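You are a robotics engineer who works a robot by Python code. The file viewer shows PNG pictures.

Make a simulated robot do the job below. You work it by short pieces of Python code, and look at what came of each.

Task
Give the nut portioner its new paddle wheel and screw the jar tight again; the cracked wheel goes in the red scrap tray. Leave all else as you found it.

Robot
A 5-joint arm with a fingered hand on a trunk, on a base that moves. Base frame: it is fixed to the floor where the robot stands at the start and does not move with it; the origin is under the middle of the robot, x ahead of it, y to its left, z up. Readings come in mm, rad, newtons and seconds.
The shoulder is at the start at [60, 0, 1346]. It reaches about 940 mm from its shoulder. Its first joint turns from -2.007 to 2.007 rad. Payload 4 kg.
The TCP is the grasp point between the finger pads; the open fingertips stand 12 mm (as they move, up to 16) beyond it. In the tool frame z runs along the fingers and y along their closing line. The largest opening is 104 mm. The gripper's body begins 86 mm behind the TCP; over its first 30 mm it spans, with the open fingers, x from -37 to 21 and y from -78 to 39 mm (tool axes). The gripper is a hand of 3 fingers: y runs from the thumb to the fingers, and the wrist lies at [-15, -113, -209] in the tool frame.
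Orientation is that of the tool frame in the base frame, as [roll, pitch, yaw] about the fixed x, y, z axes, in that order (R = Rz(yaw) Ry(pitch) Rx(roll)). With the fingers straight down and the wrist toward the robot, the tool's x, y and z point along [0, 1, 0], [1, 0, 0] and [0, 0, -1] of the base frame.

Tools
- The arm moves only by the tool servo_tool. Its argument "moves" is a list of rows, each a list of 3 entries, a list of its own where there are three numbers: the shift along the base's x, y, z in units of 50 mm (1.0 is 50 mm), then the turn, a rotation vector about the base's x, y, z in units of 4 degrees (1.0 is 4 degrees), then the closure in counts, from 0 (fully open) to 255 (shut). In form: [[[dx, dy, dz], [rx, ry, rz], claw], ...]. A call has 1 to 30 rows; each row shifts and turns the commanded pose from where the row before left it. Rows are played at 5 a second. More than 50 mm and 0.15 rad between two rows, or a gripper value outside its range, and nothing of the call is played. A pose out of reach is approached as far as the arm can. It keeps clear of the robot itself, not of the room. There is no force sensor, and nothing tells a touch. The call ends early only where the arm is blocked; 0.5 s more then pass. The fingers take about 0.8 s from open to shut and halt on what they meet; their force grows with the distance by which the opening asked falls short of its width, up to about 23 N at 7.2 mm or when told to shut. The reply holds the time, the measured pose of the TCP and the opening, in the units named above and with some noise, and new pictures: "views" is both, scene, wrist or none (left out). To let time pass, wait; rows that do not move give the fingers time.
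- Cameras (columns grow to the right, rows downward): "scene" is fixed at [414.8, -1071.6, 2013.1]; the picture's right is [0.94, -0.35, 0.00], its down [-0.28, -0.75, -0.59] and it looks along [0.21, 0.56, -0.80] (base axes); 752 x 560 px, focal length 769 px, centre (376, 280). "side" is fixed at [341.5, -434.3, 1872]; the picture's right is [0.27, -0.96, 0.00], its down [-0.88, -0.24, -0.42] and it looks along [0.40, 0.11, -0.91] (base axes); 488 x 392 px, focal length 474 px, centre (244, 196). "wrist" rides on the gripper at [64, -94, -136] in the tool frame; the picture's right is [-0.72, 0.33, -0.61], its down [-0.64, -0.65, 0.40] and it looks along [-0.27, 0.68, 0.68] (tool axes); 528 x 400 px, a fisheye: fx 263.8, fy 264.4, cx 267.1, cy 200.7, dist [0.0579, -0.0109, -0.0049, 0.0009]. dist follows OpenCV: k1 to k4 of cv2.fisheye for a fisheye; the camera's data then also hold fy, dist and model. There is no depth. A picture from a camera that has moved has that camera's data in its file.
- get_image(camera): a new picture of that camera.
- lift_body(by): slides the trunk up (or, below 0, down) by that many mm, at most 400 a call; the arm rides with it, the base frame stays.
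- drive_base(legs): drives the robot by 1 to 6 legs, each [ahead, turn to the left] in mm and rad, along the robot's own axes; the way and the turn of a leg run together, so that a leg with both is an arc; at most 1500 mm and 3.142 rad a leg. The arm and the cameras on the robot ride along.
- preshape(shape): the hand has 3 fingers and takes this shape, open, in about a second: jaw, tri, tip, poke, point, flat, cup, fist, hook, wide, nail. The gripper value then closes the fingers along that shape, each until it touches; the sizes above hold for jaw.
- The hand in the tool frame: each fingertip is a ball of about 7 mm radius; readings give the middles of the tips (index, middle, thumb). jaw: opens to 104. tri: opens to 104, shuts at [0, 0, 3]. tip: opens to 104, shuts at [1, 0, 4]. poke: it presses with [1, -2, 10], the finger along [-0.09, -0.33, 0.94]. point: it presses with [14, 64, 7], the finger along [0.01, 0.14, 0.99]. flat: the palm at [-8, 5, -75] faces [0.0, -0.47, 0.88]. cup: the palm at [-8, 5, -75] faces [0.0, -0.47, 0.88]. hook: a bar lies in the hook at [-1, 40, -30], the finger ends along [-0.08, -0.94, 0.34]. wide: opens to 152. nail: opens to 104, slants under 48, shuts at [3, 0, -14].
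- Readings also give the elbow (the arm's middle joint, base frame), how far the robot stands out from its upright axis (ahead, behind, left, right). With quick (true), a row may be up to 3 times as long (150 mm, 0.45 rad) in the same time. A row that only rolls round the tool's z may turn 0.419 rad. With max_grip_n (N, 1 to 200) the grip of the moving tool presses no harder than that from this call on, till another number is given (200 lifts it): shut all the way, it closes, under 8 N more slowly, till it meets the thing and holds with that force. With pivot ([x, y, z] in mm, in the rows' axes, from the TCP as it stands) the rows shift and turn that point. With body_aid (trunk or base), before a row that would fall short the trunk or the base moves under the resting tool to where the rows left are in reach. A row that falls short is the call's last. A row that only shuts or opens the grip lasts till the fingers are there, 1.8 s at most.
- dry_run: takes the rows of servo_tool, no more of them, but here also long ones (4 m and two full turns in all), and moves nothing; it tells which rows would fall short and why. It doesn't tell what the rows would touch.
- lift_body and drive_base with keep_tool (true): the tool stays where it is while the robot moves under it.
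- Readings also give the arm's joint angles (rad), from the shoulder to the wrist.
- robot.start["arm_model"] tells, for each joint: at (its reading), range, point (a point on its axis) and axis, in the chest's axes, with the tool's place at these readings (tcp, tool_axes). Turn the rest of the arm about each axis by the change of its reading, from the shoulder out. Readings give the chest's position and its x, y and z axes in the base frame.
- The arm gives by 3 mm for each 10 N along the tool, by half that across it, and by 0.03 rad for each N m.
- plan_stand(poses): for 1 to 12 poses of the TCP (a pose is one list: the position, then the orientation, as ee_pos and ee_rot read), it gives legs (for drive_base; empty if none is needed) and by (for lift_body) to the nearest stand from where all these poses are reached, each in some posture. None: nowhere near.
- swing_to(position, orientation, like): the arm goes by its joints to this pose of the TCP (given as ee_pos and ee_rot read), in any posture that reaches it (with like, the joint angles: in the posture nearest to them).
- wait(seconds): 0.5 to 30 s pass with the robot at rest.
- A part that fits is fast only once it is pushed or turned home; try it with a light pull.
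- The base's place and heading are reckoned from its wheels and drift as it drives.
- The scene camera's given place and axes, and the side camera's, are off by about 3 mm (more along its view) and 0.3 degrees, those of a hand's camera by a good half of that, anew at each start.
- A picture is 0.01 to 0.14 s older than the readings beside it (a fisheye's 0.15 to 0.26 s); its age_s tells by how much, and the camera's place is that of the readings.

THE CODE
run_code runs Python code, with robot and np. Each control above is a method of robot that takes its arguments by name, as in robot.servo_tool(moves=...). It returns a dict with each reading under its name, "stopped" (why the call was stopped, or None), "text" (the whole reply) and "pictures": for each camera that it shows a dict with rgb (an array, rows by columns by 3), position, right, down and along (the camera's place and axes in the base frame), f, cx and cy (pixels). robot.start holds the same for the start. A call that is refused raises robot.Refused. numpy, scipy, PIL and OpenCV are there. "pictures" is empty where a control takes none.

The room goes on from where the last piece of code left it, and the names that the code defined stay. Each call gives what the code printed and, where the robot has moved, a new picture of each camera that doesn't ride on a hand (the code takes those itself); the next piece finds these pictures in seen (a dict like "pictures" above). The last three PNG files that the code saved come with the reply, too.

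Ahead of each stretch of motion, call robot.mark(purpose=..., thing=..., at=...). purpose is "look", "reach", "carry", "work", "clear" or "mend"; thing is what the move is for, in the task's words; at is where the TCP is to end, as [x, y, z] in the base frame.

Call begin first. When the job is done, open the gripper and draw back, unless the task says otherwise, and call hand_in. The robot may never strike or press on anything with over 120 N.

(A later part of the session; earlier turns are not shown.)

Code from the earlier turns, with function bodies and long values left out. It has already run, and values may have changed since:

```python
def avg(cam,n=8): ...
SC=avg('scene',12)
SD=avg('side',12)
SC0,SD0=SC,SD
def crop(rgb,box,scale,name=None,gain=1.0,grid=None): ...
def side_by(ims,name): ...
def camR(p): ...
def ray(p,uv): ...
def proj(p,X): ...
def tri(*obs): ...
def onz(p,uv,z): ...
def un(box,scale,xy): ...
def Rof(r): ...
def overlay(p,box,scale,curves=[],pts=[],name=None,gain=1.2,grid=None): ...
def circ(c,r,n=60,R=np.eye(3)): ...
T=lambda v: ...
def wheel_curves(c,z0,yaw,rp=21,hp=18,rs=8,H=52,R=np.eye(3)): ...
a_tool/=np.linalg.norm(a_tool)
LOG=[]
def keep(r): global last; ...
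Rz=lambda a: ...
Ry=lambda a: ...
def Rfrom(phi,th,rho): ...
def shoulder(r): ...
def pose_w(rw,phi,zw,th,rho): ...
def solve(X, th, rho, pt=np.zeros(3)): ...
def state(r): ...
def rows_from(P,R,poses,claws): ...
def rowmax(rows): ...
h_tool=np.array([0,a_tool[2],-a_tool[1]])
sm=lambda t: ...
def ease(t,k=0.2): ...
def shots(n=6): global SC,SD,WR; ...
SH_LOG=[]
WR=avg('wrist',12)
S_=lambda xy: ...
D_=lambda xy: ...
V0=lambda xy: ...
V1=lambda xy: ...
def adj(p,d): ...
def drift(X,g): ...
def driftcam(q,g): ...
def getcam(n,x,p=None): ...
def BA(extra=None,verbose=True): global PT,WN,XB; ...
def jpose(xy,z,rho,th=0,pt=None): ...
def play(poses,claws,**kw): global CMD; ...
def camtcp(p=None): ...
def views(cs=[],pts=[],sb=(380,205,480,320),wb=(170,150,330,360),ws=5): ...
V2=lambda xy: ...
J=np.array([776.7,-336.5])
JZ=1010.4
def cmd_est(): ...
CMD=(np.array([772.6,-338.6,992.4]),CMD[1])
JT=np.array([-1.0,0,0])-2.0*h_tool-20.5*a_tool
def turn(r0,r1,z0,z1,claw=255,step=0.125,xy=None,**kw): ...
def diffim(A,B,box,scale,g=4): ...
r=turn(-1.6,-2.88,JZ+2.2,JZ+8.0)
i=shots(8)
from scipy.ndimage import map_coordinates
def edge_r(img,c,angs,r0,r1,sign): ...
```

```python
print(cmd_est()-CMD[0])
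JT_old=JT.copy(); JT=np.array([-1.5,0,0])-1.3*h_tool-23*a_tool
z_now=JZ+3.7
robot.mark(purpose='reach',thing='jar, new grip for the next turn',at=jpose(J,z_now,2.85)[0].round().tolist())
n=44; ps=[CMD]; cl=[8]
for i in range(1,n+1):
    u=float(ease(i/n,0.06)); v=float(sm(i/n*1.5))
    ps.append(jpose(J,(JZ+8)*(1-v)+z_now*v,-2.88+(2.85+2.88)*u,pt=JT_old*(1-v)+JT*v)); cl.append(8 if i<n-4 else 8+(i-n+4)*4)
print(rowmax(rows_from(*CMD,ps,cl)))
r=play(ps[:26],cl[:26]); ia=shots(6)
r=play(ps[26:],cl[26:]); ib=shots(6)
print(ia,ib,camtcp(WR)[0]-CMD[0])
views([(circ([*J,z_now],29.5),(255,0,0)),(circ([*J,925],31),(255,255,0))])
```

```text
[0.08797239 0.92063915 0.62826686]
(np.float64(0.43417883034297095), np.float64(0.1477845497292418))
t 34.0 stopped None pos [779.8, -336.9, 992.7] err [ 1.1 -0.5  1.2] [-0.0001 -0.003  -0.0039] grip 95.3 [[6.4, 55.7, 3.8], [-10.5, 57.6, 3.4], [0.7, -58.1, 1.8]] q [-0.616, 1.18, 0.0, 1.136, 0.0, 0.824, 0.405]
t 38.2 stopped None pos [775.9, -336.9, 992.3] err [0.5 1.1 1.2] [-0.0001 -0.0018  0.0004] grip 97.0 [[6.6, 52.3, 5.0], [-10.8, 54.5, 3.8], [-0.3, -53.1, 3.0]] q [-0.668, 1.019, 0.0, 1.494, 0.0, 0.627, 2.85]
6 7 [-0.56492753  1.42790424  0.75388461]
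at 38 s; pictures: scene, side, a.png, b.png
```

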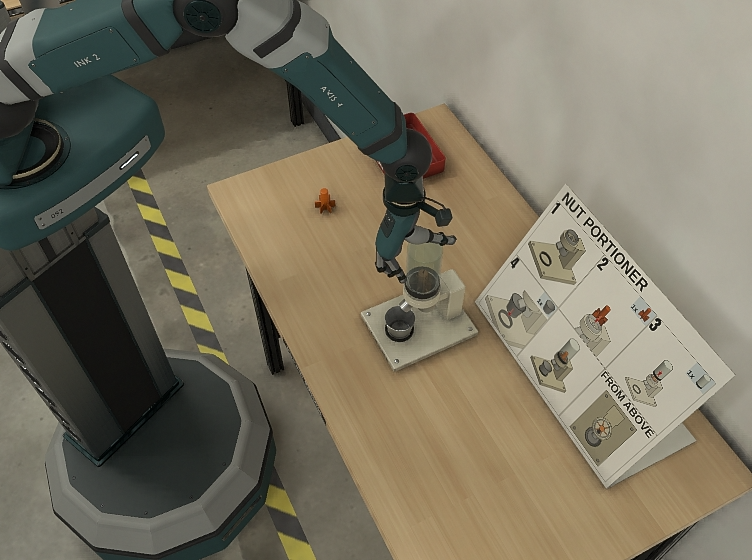

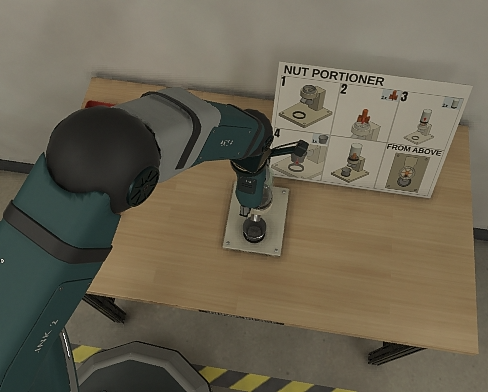

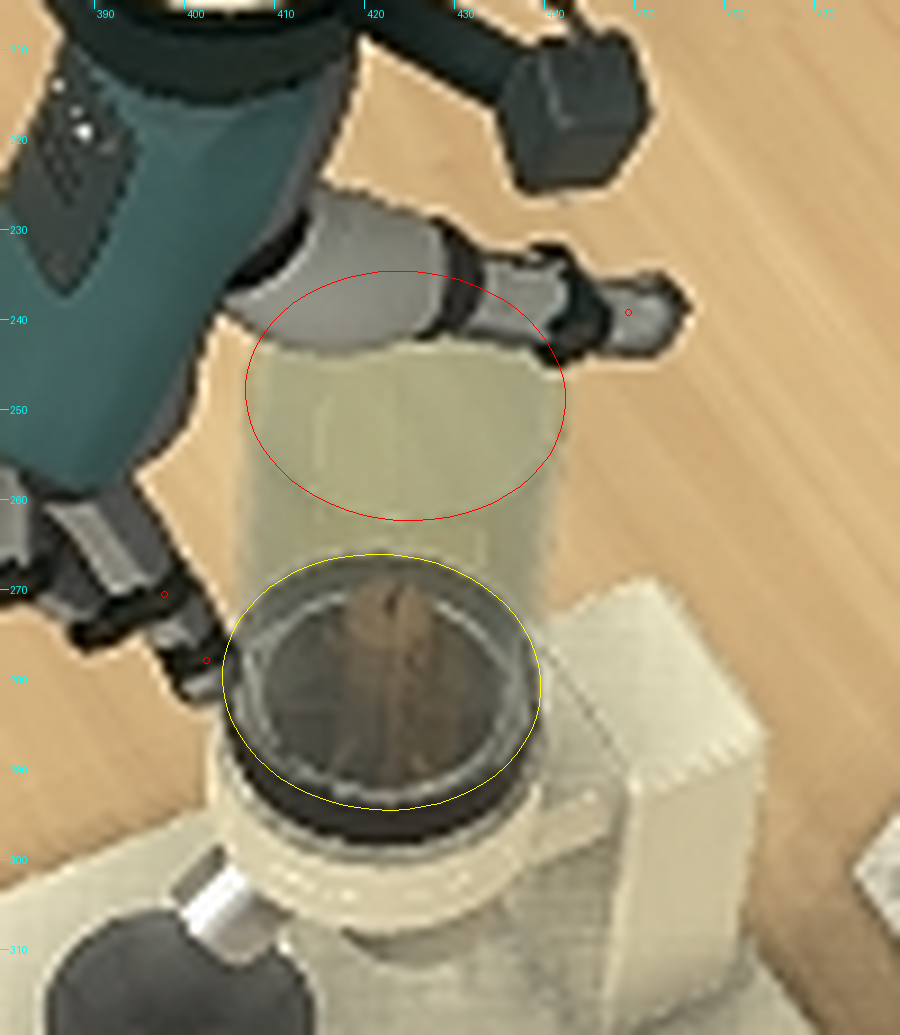

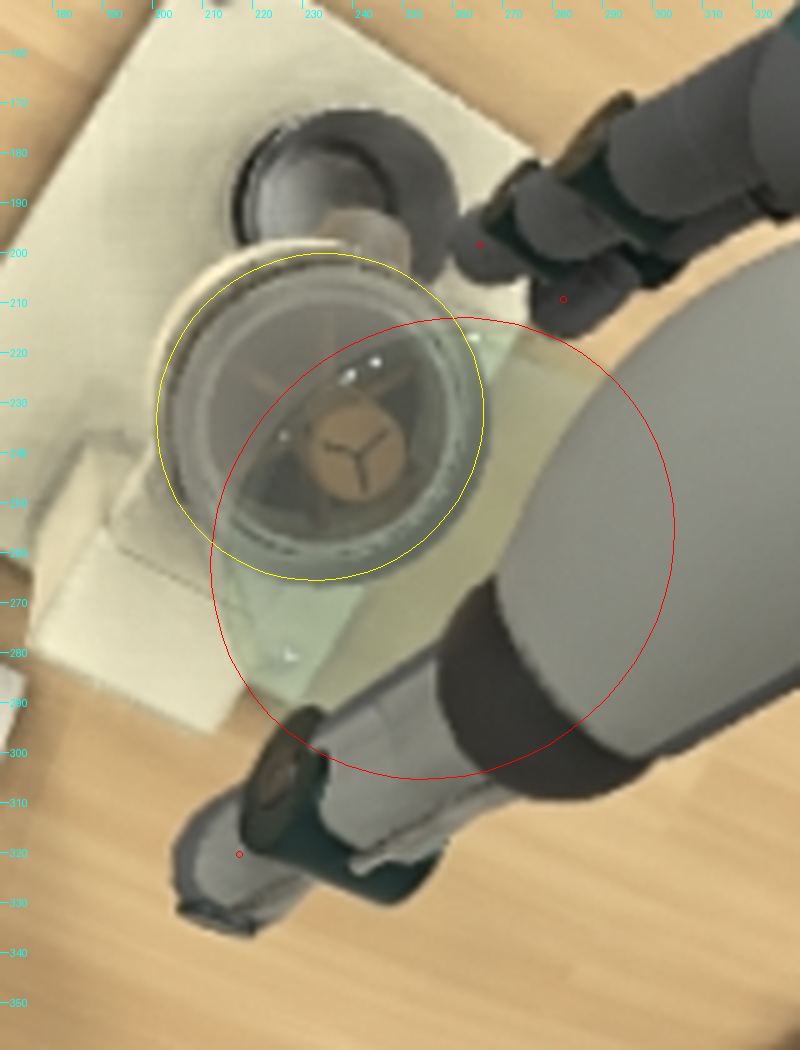

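```python
CMD=(CMD[0]+np.array([0,0.8,0.8]),CMD[1])
def ringrise(g=None):
    g=SC['rgb'] if g is None else g
    top=edge_r(g,(421.5,281),np.radians(np.arange(-125,-100,2)),12.5,19.5,1).mean()
    return round((top-14.21)/0.315,2)
g=jpose(J,z_now,2.85)
robot.mark(purpose='work',thing='unscrew the jar',at=jpose(J,z_now+1.4,0.5)[0].round().tolist())
r=play([g,g],[40,255],max_grip_n=15)
r=turn(2.85,0.5,z_now,z_now+1.4)
i=shots(8); print(i,camtcp(WR)[0]-CMD[0], 'rise',ringrise(), 'expected',3.7+2.35*0.637)
views([(circ([*J,z_now+1.5],29.5),(255,0,0)),(circ([*J,926.5],31),(255,255,0))])
side_by([crop(SH_LOG[k][1]['rgb'],(398,255,448,315),11,gain=1.5,grid=5) for k in (i-1,i)],'c.png')
```

```text
t 39.9 stopped None pos [775.4, -338.9, 991.8] err [ 0.  -0.9  0.7] [-0.0001 -0.0018  0.0024] grip 75.0 [[5.9, 44.7, 4.2], [-11.9, 45.2, 3.6], [0.0, -44.2, 3.5]] q [-0.665, 1.021, 0.0, 1.491, 0.0, 0.628, 2.847]
t 44.4 stopped None pos [780.6, -335.2, 993.1] err [1.9 1.3 0.6] [-0.002  -0.0057  0.001 ] grip 73.2 [[6.1, 42.7, 4.2], [-11.3, 43.6, 3.9], [1.0, -42.6, 3.1]] q [-0.614, 1.166, 0.0, 1.161, 0.0, 0.81, 0.501]
8 [1.31663463 1.71142224 0.93924987] rise 5.32 expected 5.19695
at 44 s; pictures: scene, side, a.png, b.png, c.png
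```

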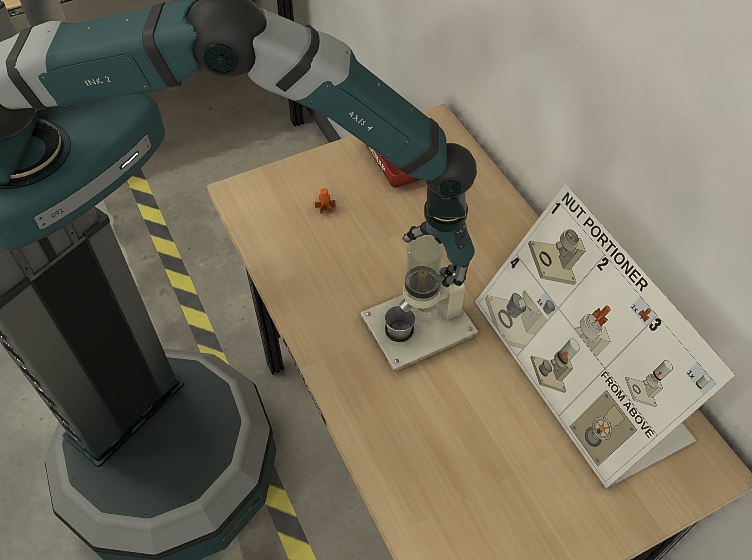

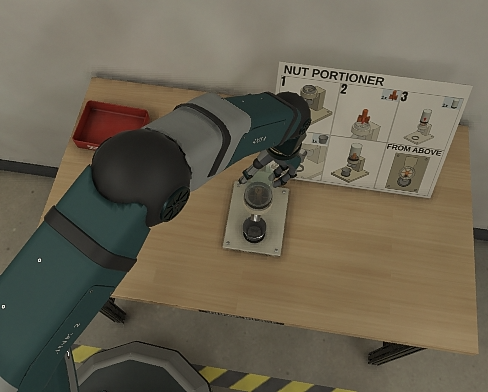

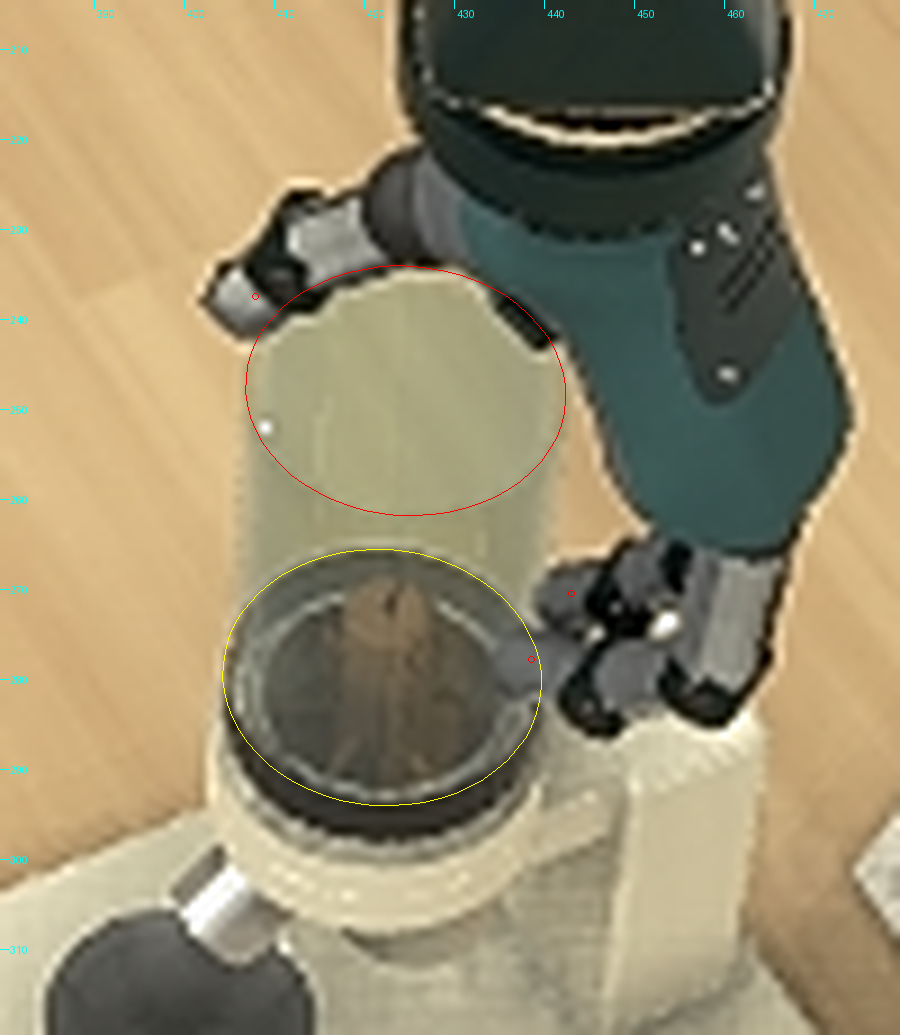

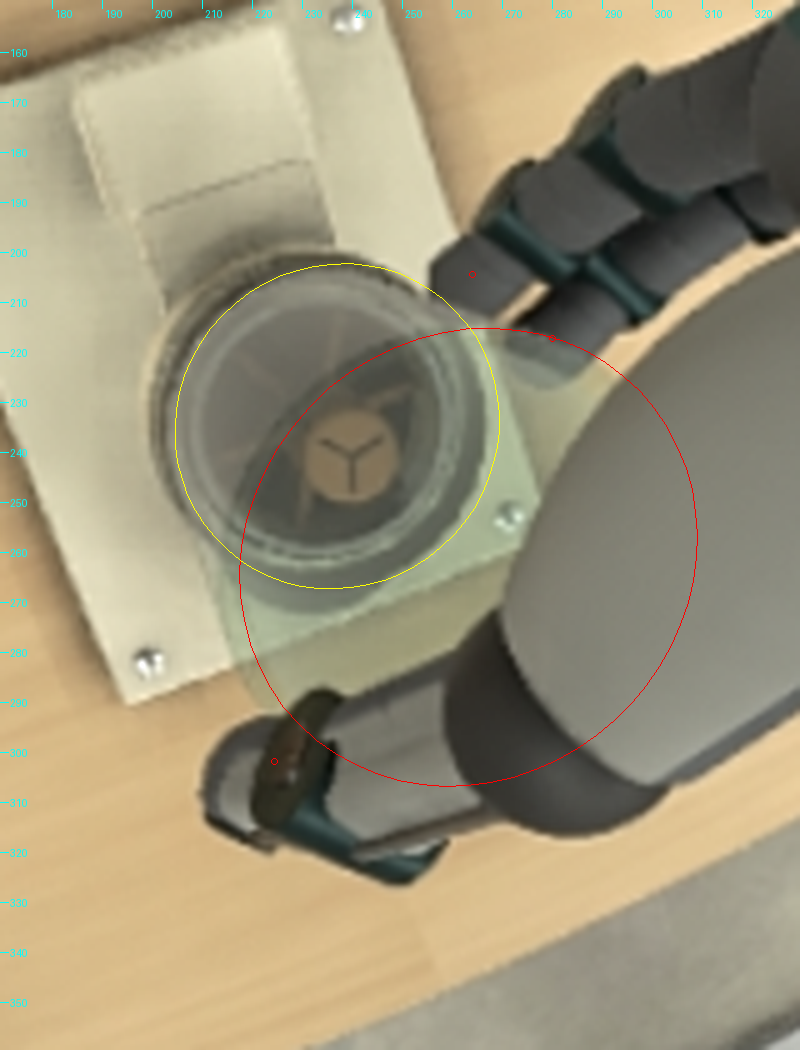

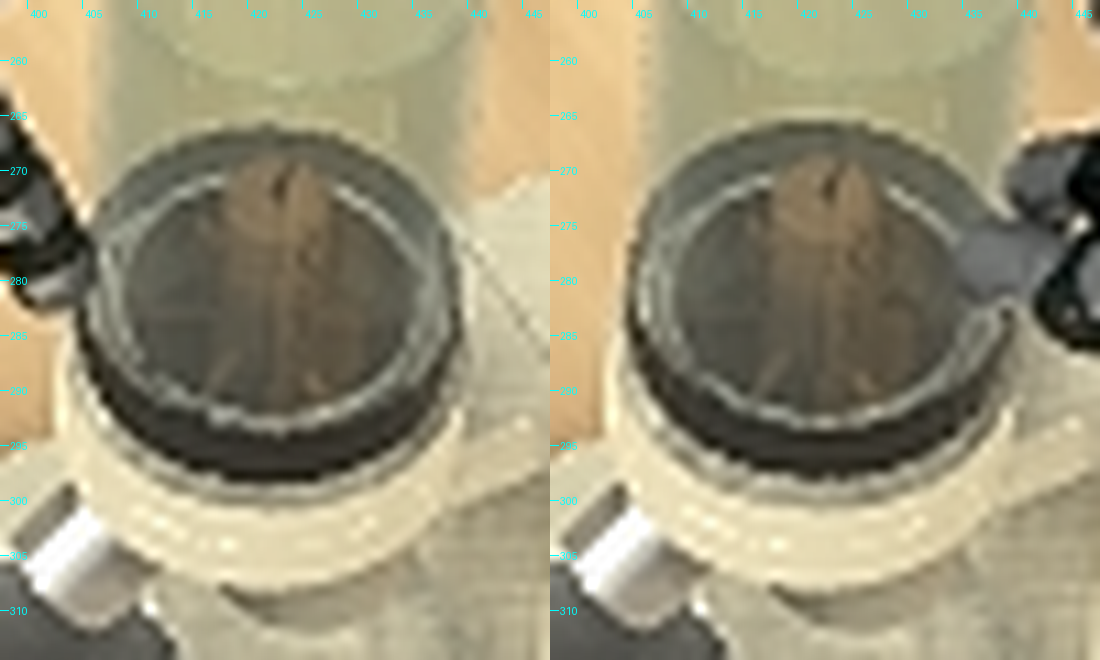

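```python
robot.mark(purpose='work',thing='unscrew the jar',at=jpose(J,z_now+5,-1.2)[0].round().tolist())
r=turn(0.5,-1.2,z_now+1.4,z_now+5.0)
i=shots(8); print(i,camtcp(WR)[0]-CMD[0], 'rise',ringrise(), 'expected in thread',3.7+4.05*0.637)
views([(circ([*J,z_now+2.6],29.5),(255,0,0)),(circ([*J,927.6],31),(255,255,0))])
side_by([crop(SH_LOG[k][1]['rgb'],(398,255,448,315),11,gain=1.5,grid=5) for k in (i-1,i)],'c.png')
```

```text
t 47.8 stopped None pos [775.2, -332.8, 995.6] err [-1.1  1.8 -0.5] [-0.0029 -0.0041  0.0029] grip 72.4 [[6.6, 43.8, 4.2], [-10.9, 44.2, 4.3], [0.0, -41.3, 3.1]] q [-0.712, 1.159, 0.0, 1.166, 0.0, 0.813, -1.201]
9 [-1.72591122  0.95872881  1.2049254 ] rise 10.84 expected in thread 6.27985
at 48 s; pictures: scene, side, a.png, b.png, c.png
```

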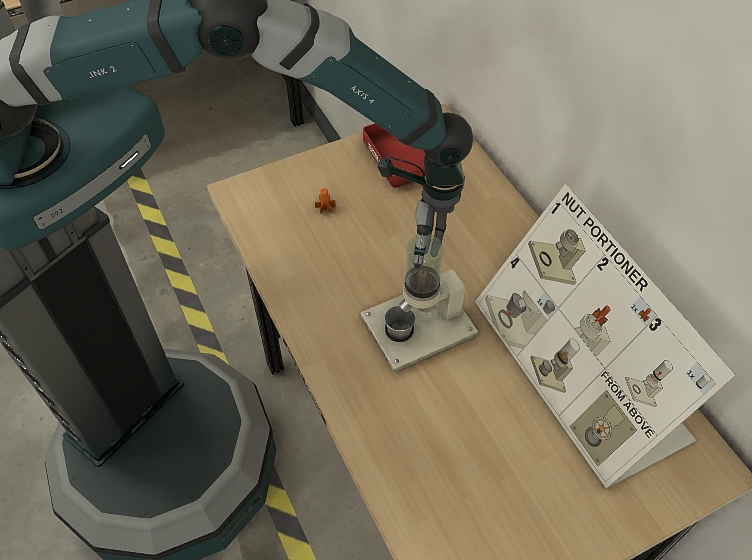

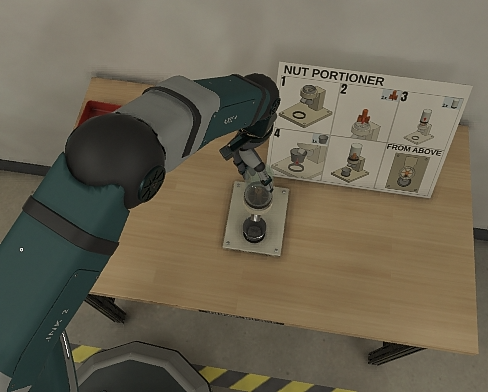

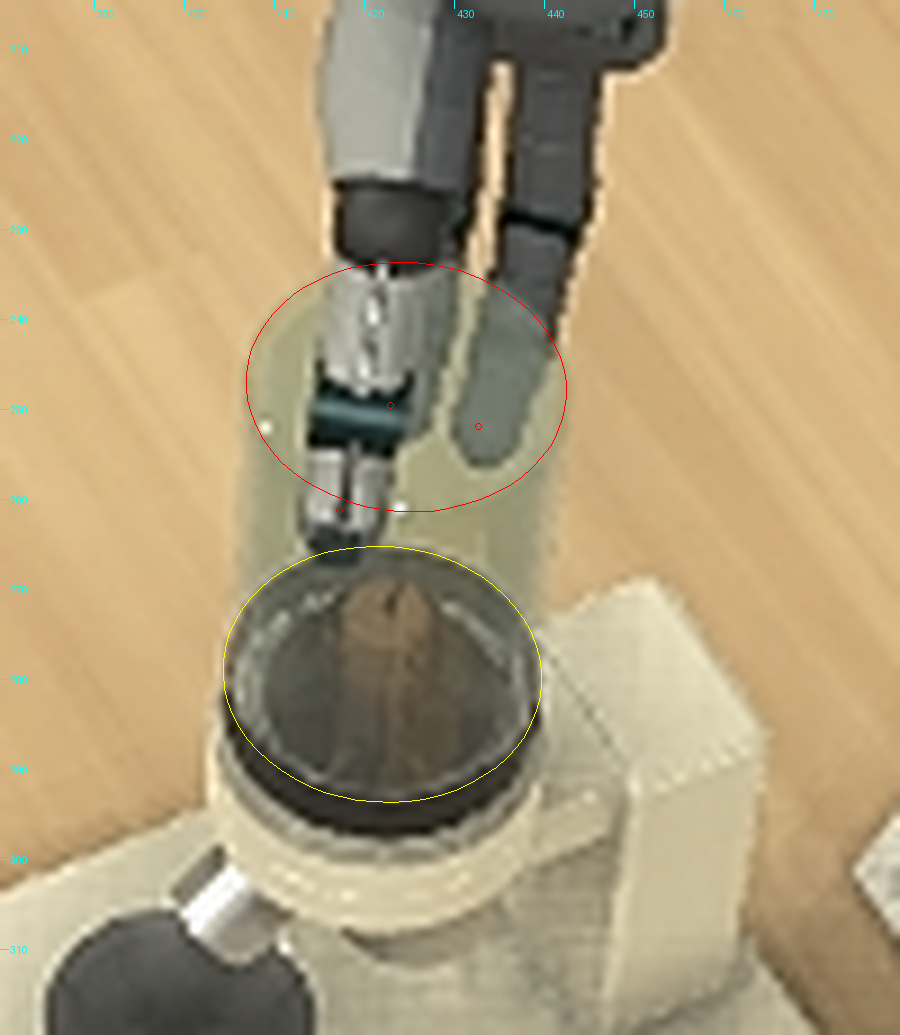

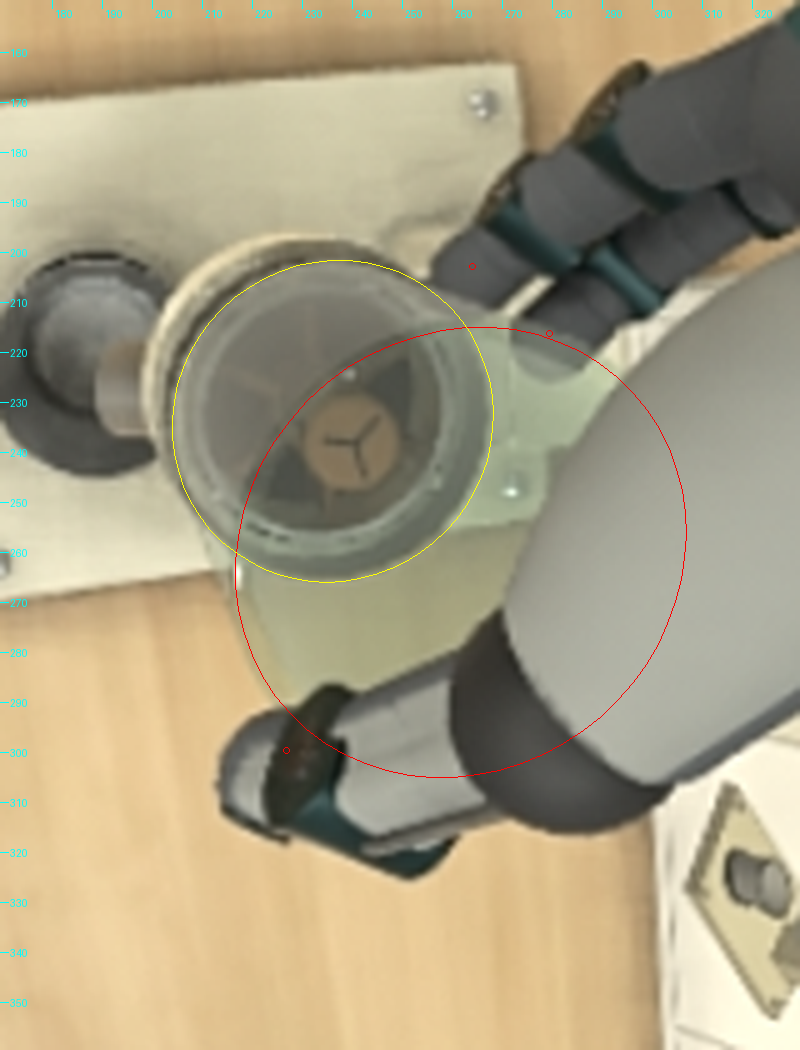

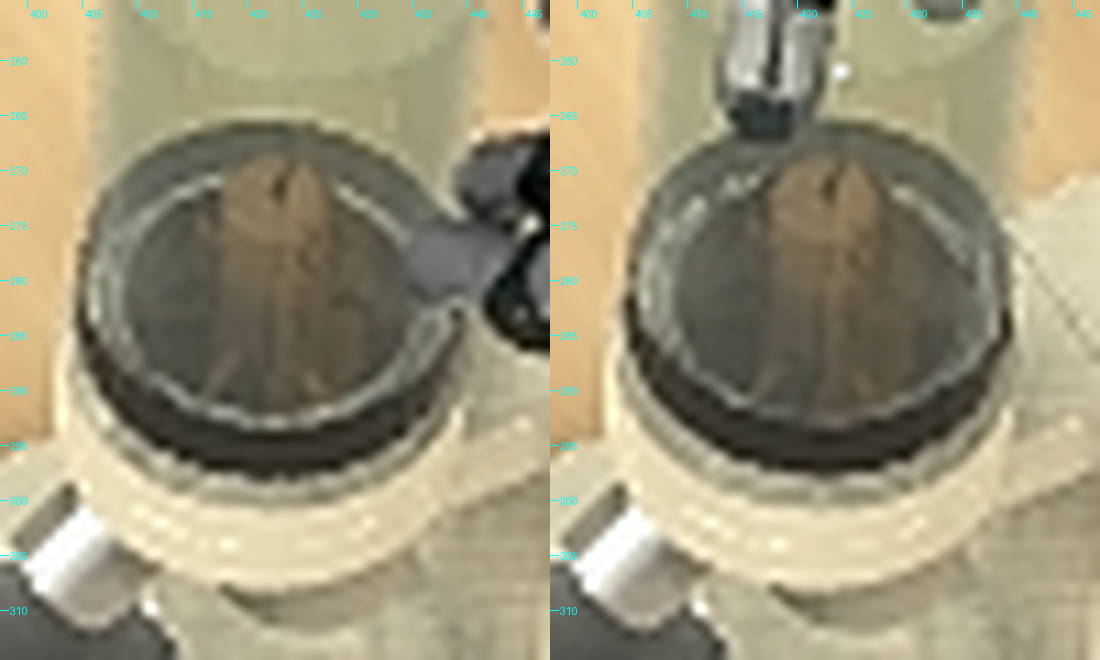

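```python
def ringstats(g):
    c=(421.5,281)
    tl=edge_r(g,c,np.radians(np.arange(-150,-128,2)),13,19.5,1).mean()
    tr=edge_r(g,c,np.radians(np.arange(-75,-45,2)),12.5,19.5,1).mean()
    bot=edge_r(g,c,np.radians(np.arange(70,125,2)),14.5,20,1).mean()
    lf=edge_r(g,c,np.radians(np.arange(168,192,2)),15.5,20,1).mean()
    rt=edge_r(g,c,np.radians(np.arange(-15,15,2)),15.5,20,1).mean()
    gr=g[...,0]-g[...,1]; out=[]
    for sl,sg in ((slice(435,450),1),(slice(399,414),-1)):
        prof=gr[246:254,sl].mean(0)[::sg]; mid=(prof[:3].mean()+prof[-3:].mean())/2; out.append(np.interp(mid,np.maximum.accumulate(prof),np.arange(15)))
    return np.round([tl,tr,bot,lf,rt]+out,2)
for k,(li,a,b,w) in enumerate(SH_LOG): print(k,LOG[li]['joint angles'][6],ringstats(a['rgb']))
side_by([crop(SH_LOG[k][3]['rgb'],(192,192,280,300),7,gain=1.7) for k in (8,9)],'b.png')
side_by([crop(p['rgb'],(238,160,280,218),10,gain=1.7,grid=5) for p in (SD0,SH_LOG[8][2],SD)],'a.png')
```

```text
0 2.847 [15.53 15.06 18.85 17.63 17.84  7.    3.96]
1 2.848 [15.53 15.06 18.89 17.79 17.84  6.9   5.38]
2 2.852 [15.82 15.07 18.86 17.52 17.86  7.98  4.02]
3 1.255 [15.66 14.38 18.57 17.68 17.22  0.    5.96]
4 -1.593 [16.18 16.94 17.79 17.47 18.01  7.08  5.58]
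5 -2.875 [16.43 15.65 17.63 17.36 18.02 11.62  5.59]
6 0.405 [16.43 15.65 17.63 17.35 18.1   6.24  5.96]
7 2.85 [16.44 15.64 17.63 17.49 18.01  7.24  4.3 ]
8 0.501 [16.81 16.1  17.17 17.22 17.99  0.    6.05]
9 -1.201 [17.05 16.52 16.86 17.26 18.21  6.73  5.87]
at 48 s; pictures: b.png, a.png
```

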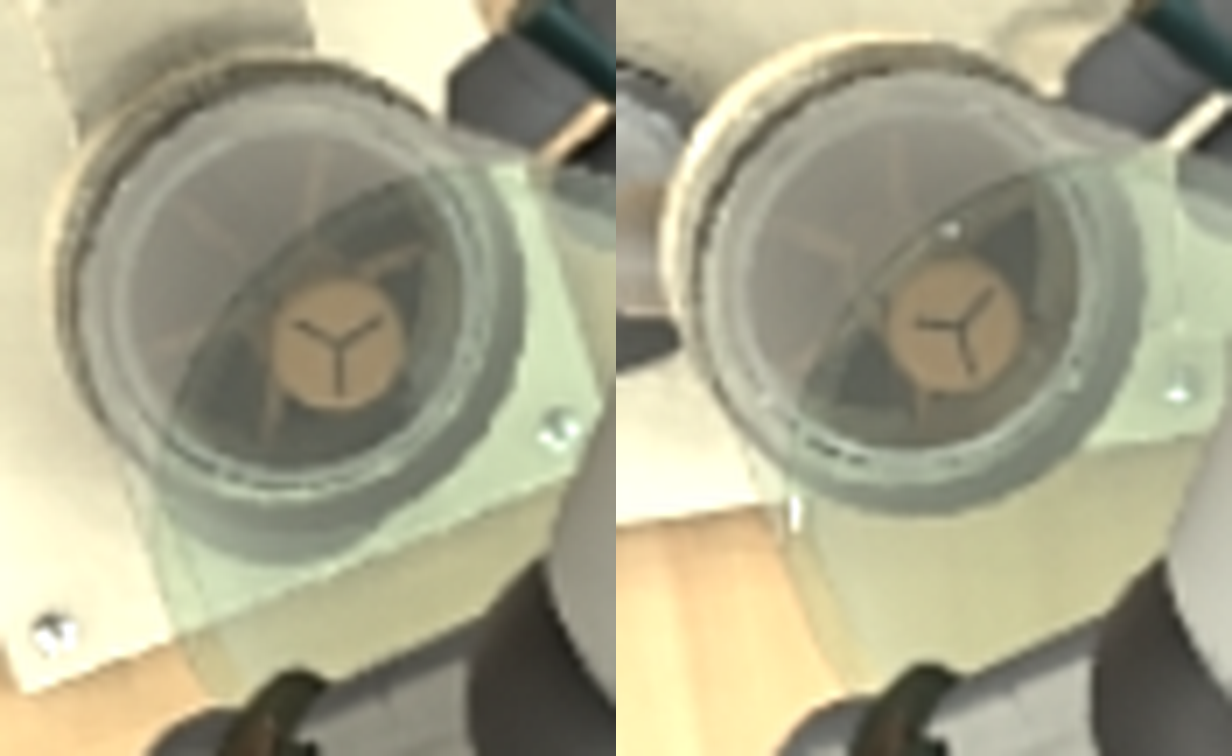

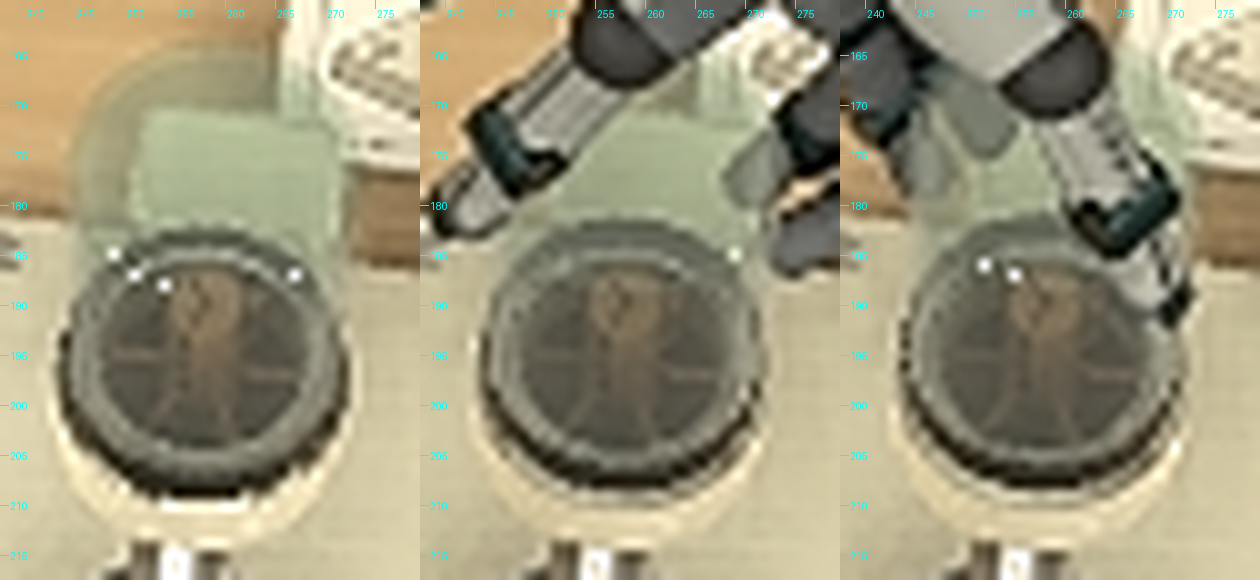

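```python
robot.mark(purpose='work',thing='unscrew the jar',at=jpose(J,z_now+6,-2.88)[0].round().tolist())
r=turn(-1.2,-2.88,z_now+5.0,z_now+5.8)
i=shots(10); print(i,camtcp(WR)[0]-CMD[0], 'rise',ringrise(), ringstats(SC['rgb']))
views([(circ([*J,z_now+3.6],29.5),(255,0,0)),(circ([*J,928.6],31),(255,255,0))])
side_by([crop(SH_LOG[k][1]['rgb'],(398,255,448,315),11,gain=1.5,grid=5) for k in (i-1,i)],'c.png')
```

```text
t 51.2 stopped None pos [775.6, -337.6, 997.8] err [ 0.8 -0.5  0.9] [ 0.0024  0.0081 -0.0016] grip 72.0 [[6.6, 43.8, 4.2], [-11.7, 43.9, 4.0], [0.0, -41.3, 3.1]] q [-0.702, 1.023, 0.0, 1.459, 0.0, 0.667, -2.876]
10 [-1.38845816 -0.51204066  0.86069973] rise 7.4 [17.33 16.78 16.8  17.22 18.23 12.08  5.33]
at 51 s; pictures: scene, side, a.png, b.png, c.png
```

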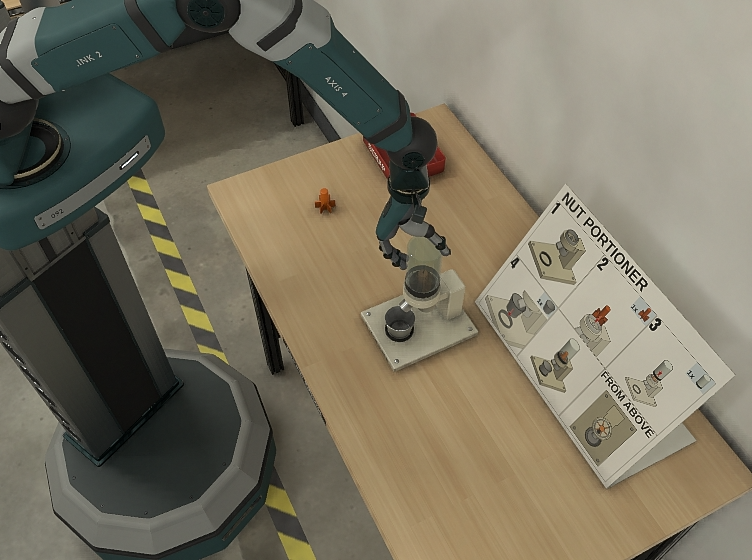

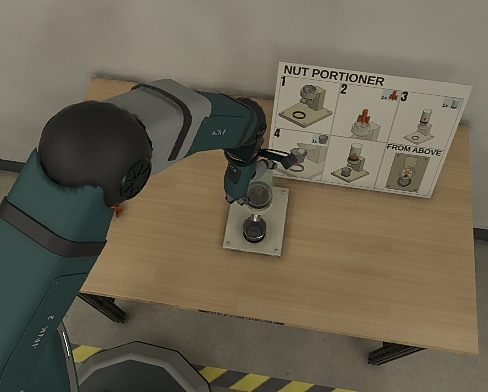

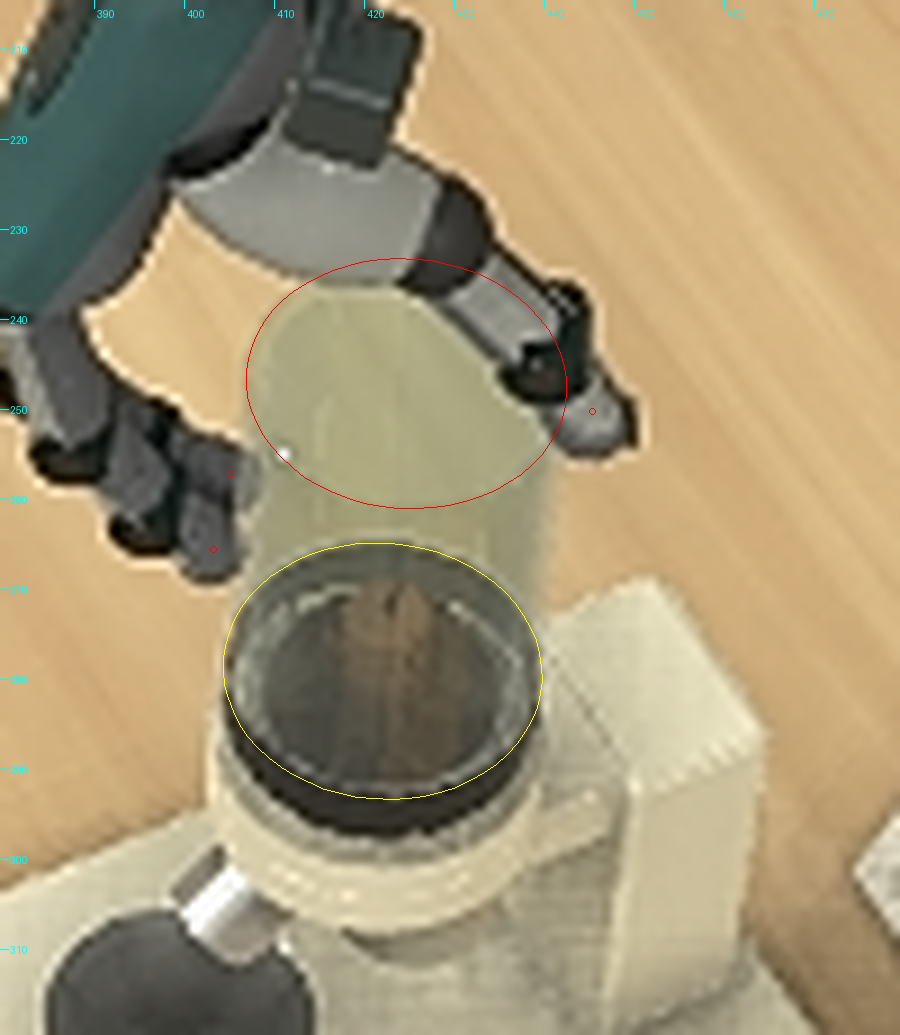

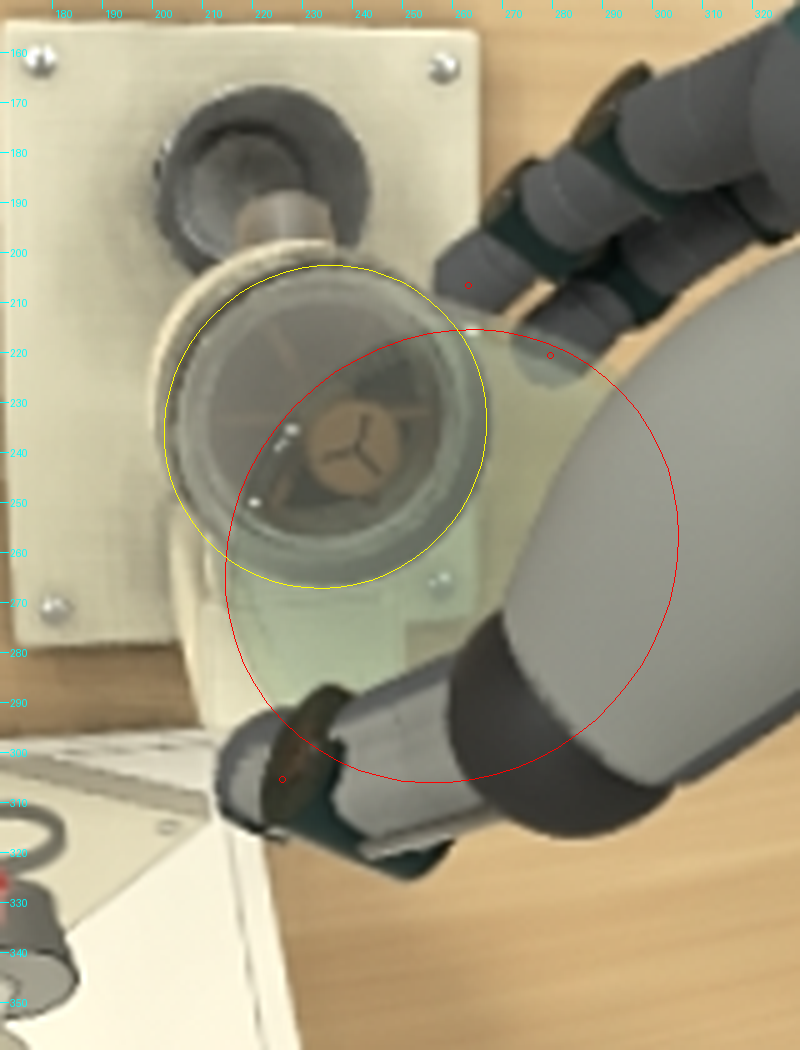

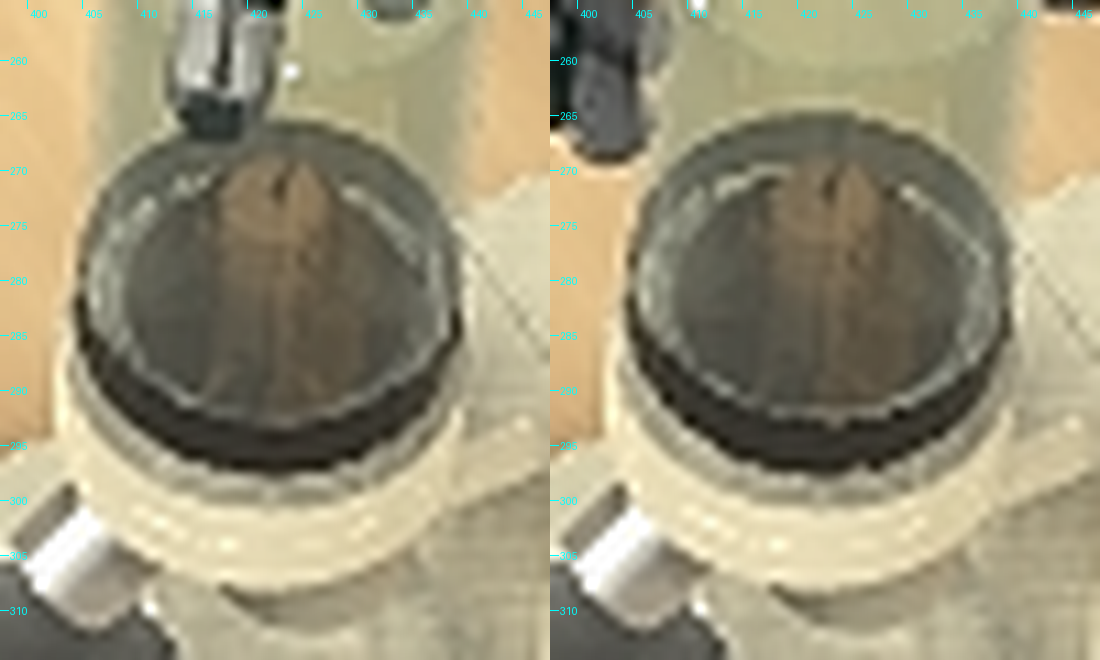

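```python
robot.mark(purpose='work',thing='jar, light pull to see if it is free',at=jpose(J,z_now+9,-2.88)[0].round().tolist())
r=play([jpose(J,z_now+7.4,-2.88),jpose(J,z_now+9,-2.88)],255)
i=shots(10); print(i,camtcp(WR)[0]-CMD[0], 'rise',ringrise(), ringstats(SC['rgb']))
side_by([crop(SH_LOG[k][1]['rgb'],(390,228,455,315),8,gain=1.5,grid=5) for k in (i-1,i)],'c.png')
side_by([crop(SH_LOG[k][3]['rgb'],(192,192,290,330),6,gain=1.7) for k in (i-1,i)],'b.png')
```

```text
t 52.0 stopped None pos [776.0, -337.9, 999.8] err [ 1.2 -0.8 -0.3] [ 0.0026  0.0045 -0.0036] grip 70.9 [[5.9, 42.5, 4.1], [-11.1, 43.2, 4.5], [0.0, -41.3, 3.1]] q [-0.702, 1.016, 0.0, 1.468, 0.0, 0.663, -2.875]
11 [-1.39815683  0.38098574 -1.58287949] rise 7.14 [17.33 16.76 16.82 17.27 18.21 12.31  5.4 ]
at 52 s; pictures: scene, side, c.png, b.png
```

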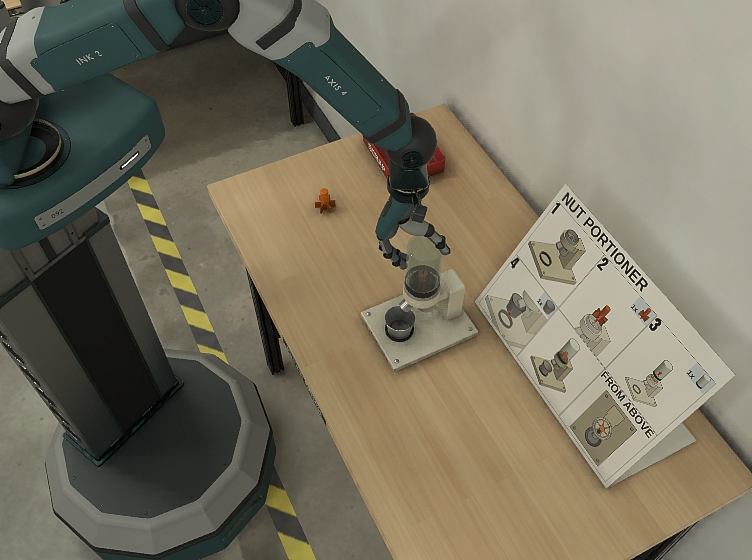

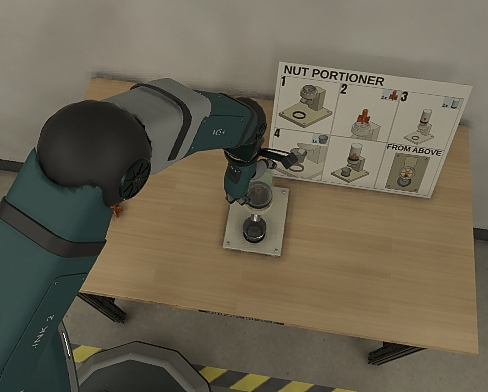

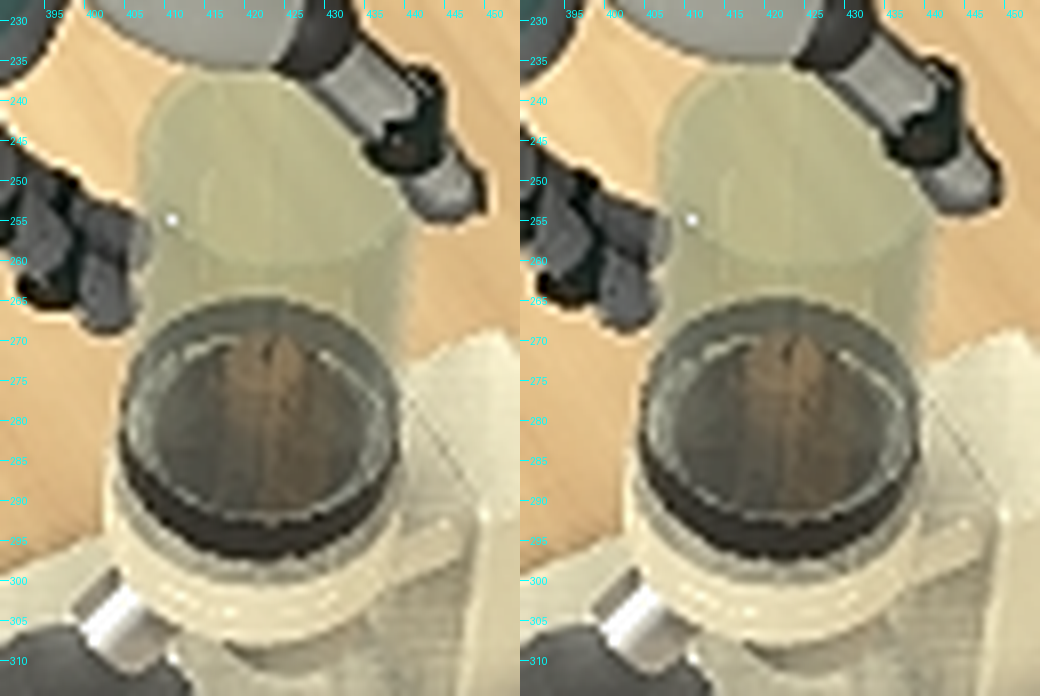

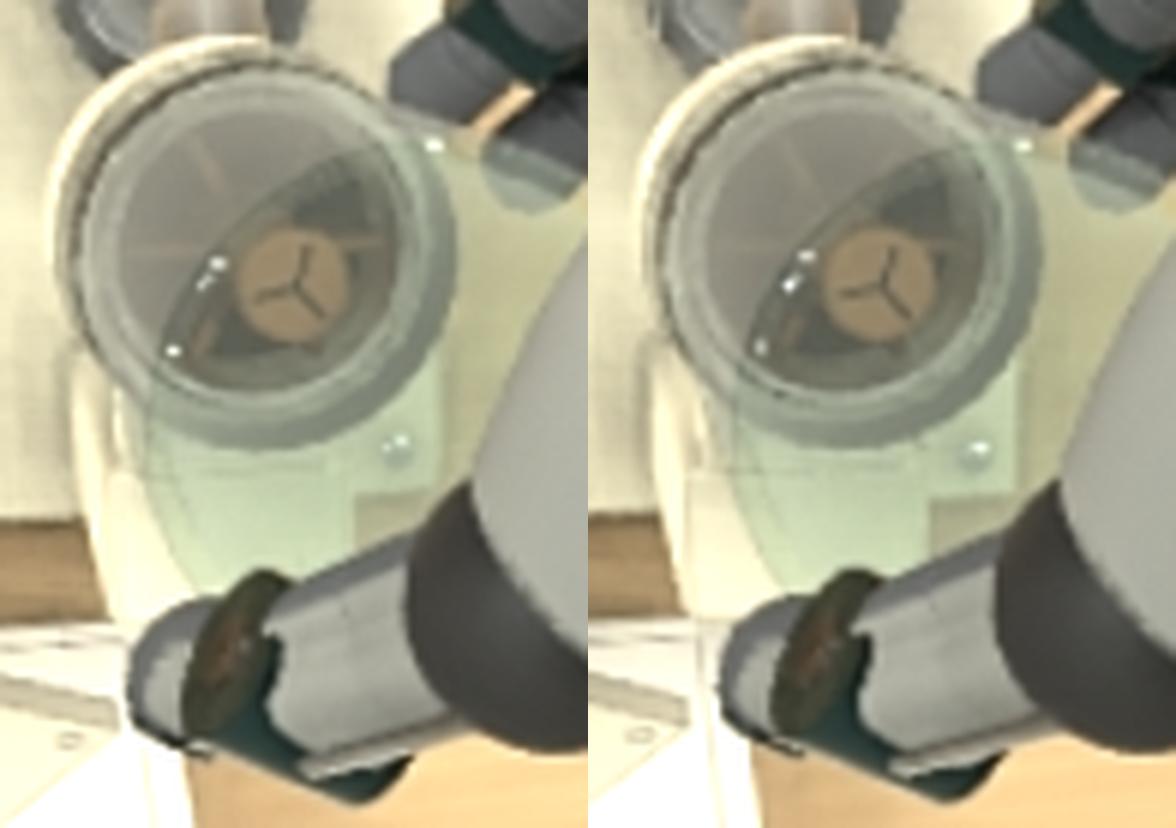

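```python
z_prev=z_now+9; z_now=JZ+7.3
robot.mark(purpose='reach',thing='jar, new grip for the next turn',at=jpose(J,z_now,1.7)[0].round().tolist())
def windback(r0,r1,z0,z1,n):
    ps=[CMD]; cl=[8]
    for i in range(1,n+1):
        u=float(ease(i/n,0.06)); v=float(sm(i/n*1.5))
        ps.append(jpose(J,z0*(1-v)+z1*v,r0+(r1-r0)*u)); cl.append(8 if i<n-4 else 8+(i-n+4)*4)
    return ps,cl
ps,cl=windback(-2.88,1.7,z_prev,z_now,36)
ps+=[ps[-1],ps[-1]]; cl+=[40,255]
r=play(ps[:14],cl[:14])
r=play(ps[14:],cl[14:])
robot.mark(purpose='work',thing='unscrew the jar',at=jpose(J,z_now+1.5,0)[0].round().tolist())
r=turn(1.7,0.0,z_now,z_now+1.2)
i=shots(10); print(i,camtcp(WR)[0]-CMD[0], 'rise',ringrise(), ringstats(SC['rgb']))
views([(circ([*J,z_now+1.1],29.5),(255,0,0)),(circ([*J,929.7],31),(255,255,0))])
side_by([crop(SH_LOG[k][1]['rgb'],(398,255,448,315),11,gain=1.5,grid=5) for k in (i-1,i)],'c.png')
```

```text
t 56.1 stopped None pos [776.7, -334.3, 999.9] err [0.6 0.3 2.8] [ 0.001  -0.0006 -0.0006] grip 97.5 [[5.8, 57.2, 3.4], [-11.9, 58.3, 4.2], [0.3, -58.4, 2.2]] q [-0.716, 1.15, 0.0, 1.175, 0.0, 0.813, -1.265]
t 63.7 stopped None pos [776.1, -338.7, 996.4] err [-1.3 -0.3  1.7] [0.0017 0.0036 0.0006] grip 78.7 [[6.2, 43.7, 5.2], [-10.6, 41.4, 4.0], [-0.7, -44.6, 3.8]] q [-0.604, 1.051, 0.0, 1.401, 0.0, 0.691, 1.702]
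t 67.3 stopped None pos [779.6, -336.8, 998.7] err [ 1.2 -1.3  2.8] [-0.0027 -0.0045  0.0019] grip 75.5 [[5.2, 42.4, 4.9], [-10.6, 41.4, 4.0], [0.2, -43.3, 3.6]] q [-0.639, 1.19, 0.0, 1.091, 0.0, 0.855, 0.0]
12 [ 0.38288091 -1.14364485  2.72993686] rise 9.17 [17.73 17.09 16.83 17.37 18.21  7.45  6.76]
at 67 s; pictures: scene, side, a.png, b.png, c.png
```

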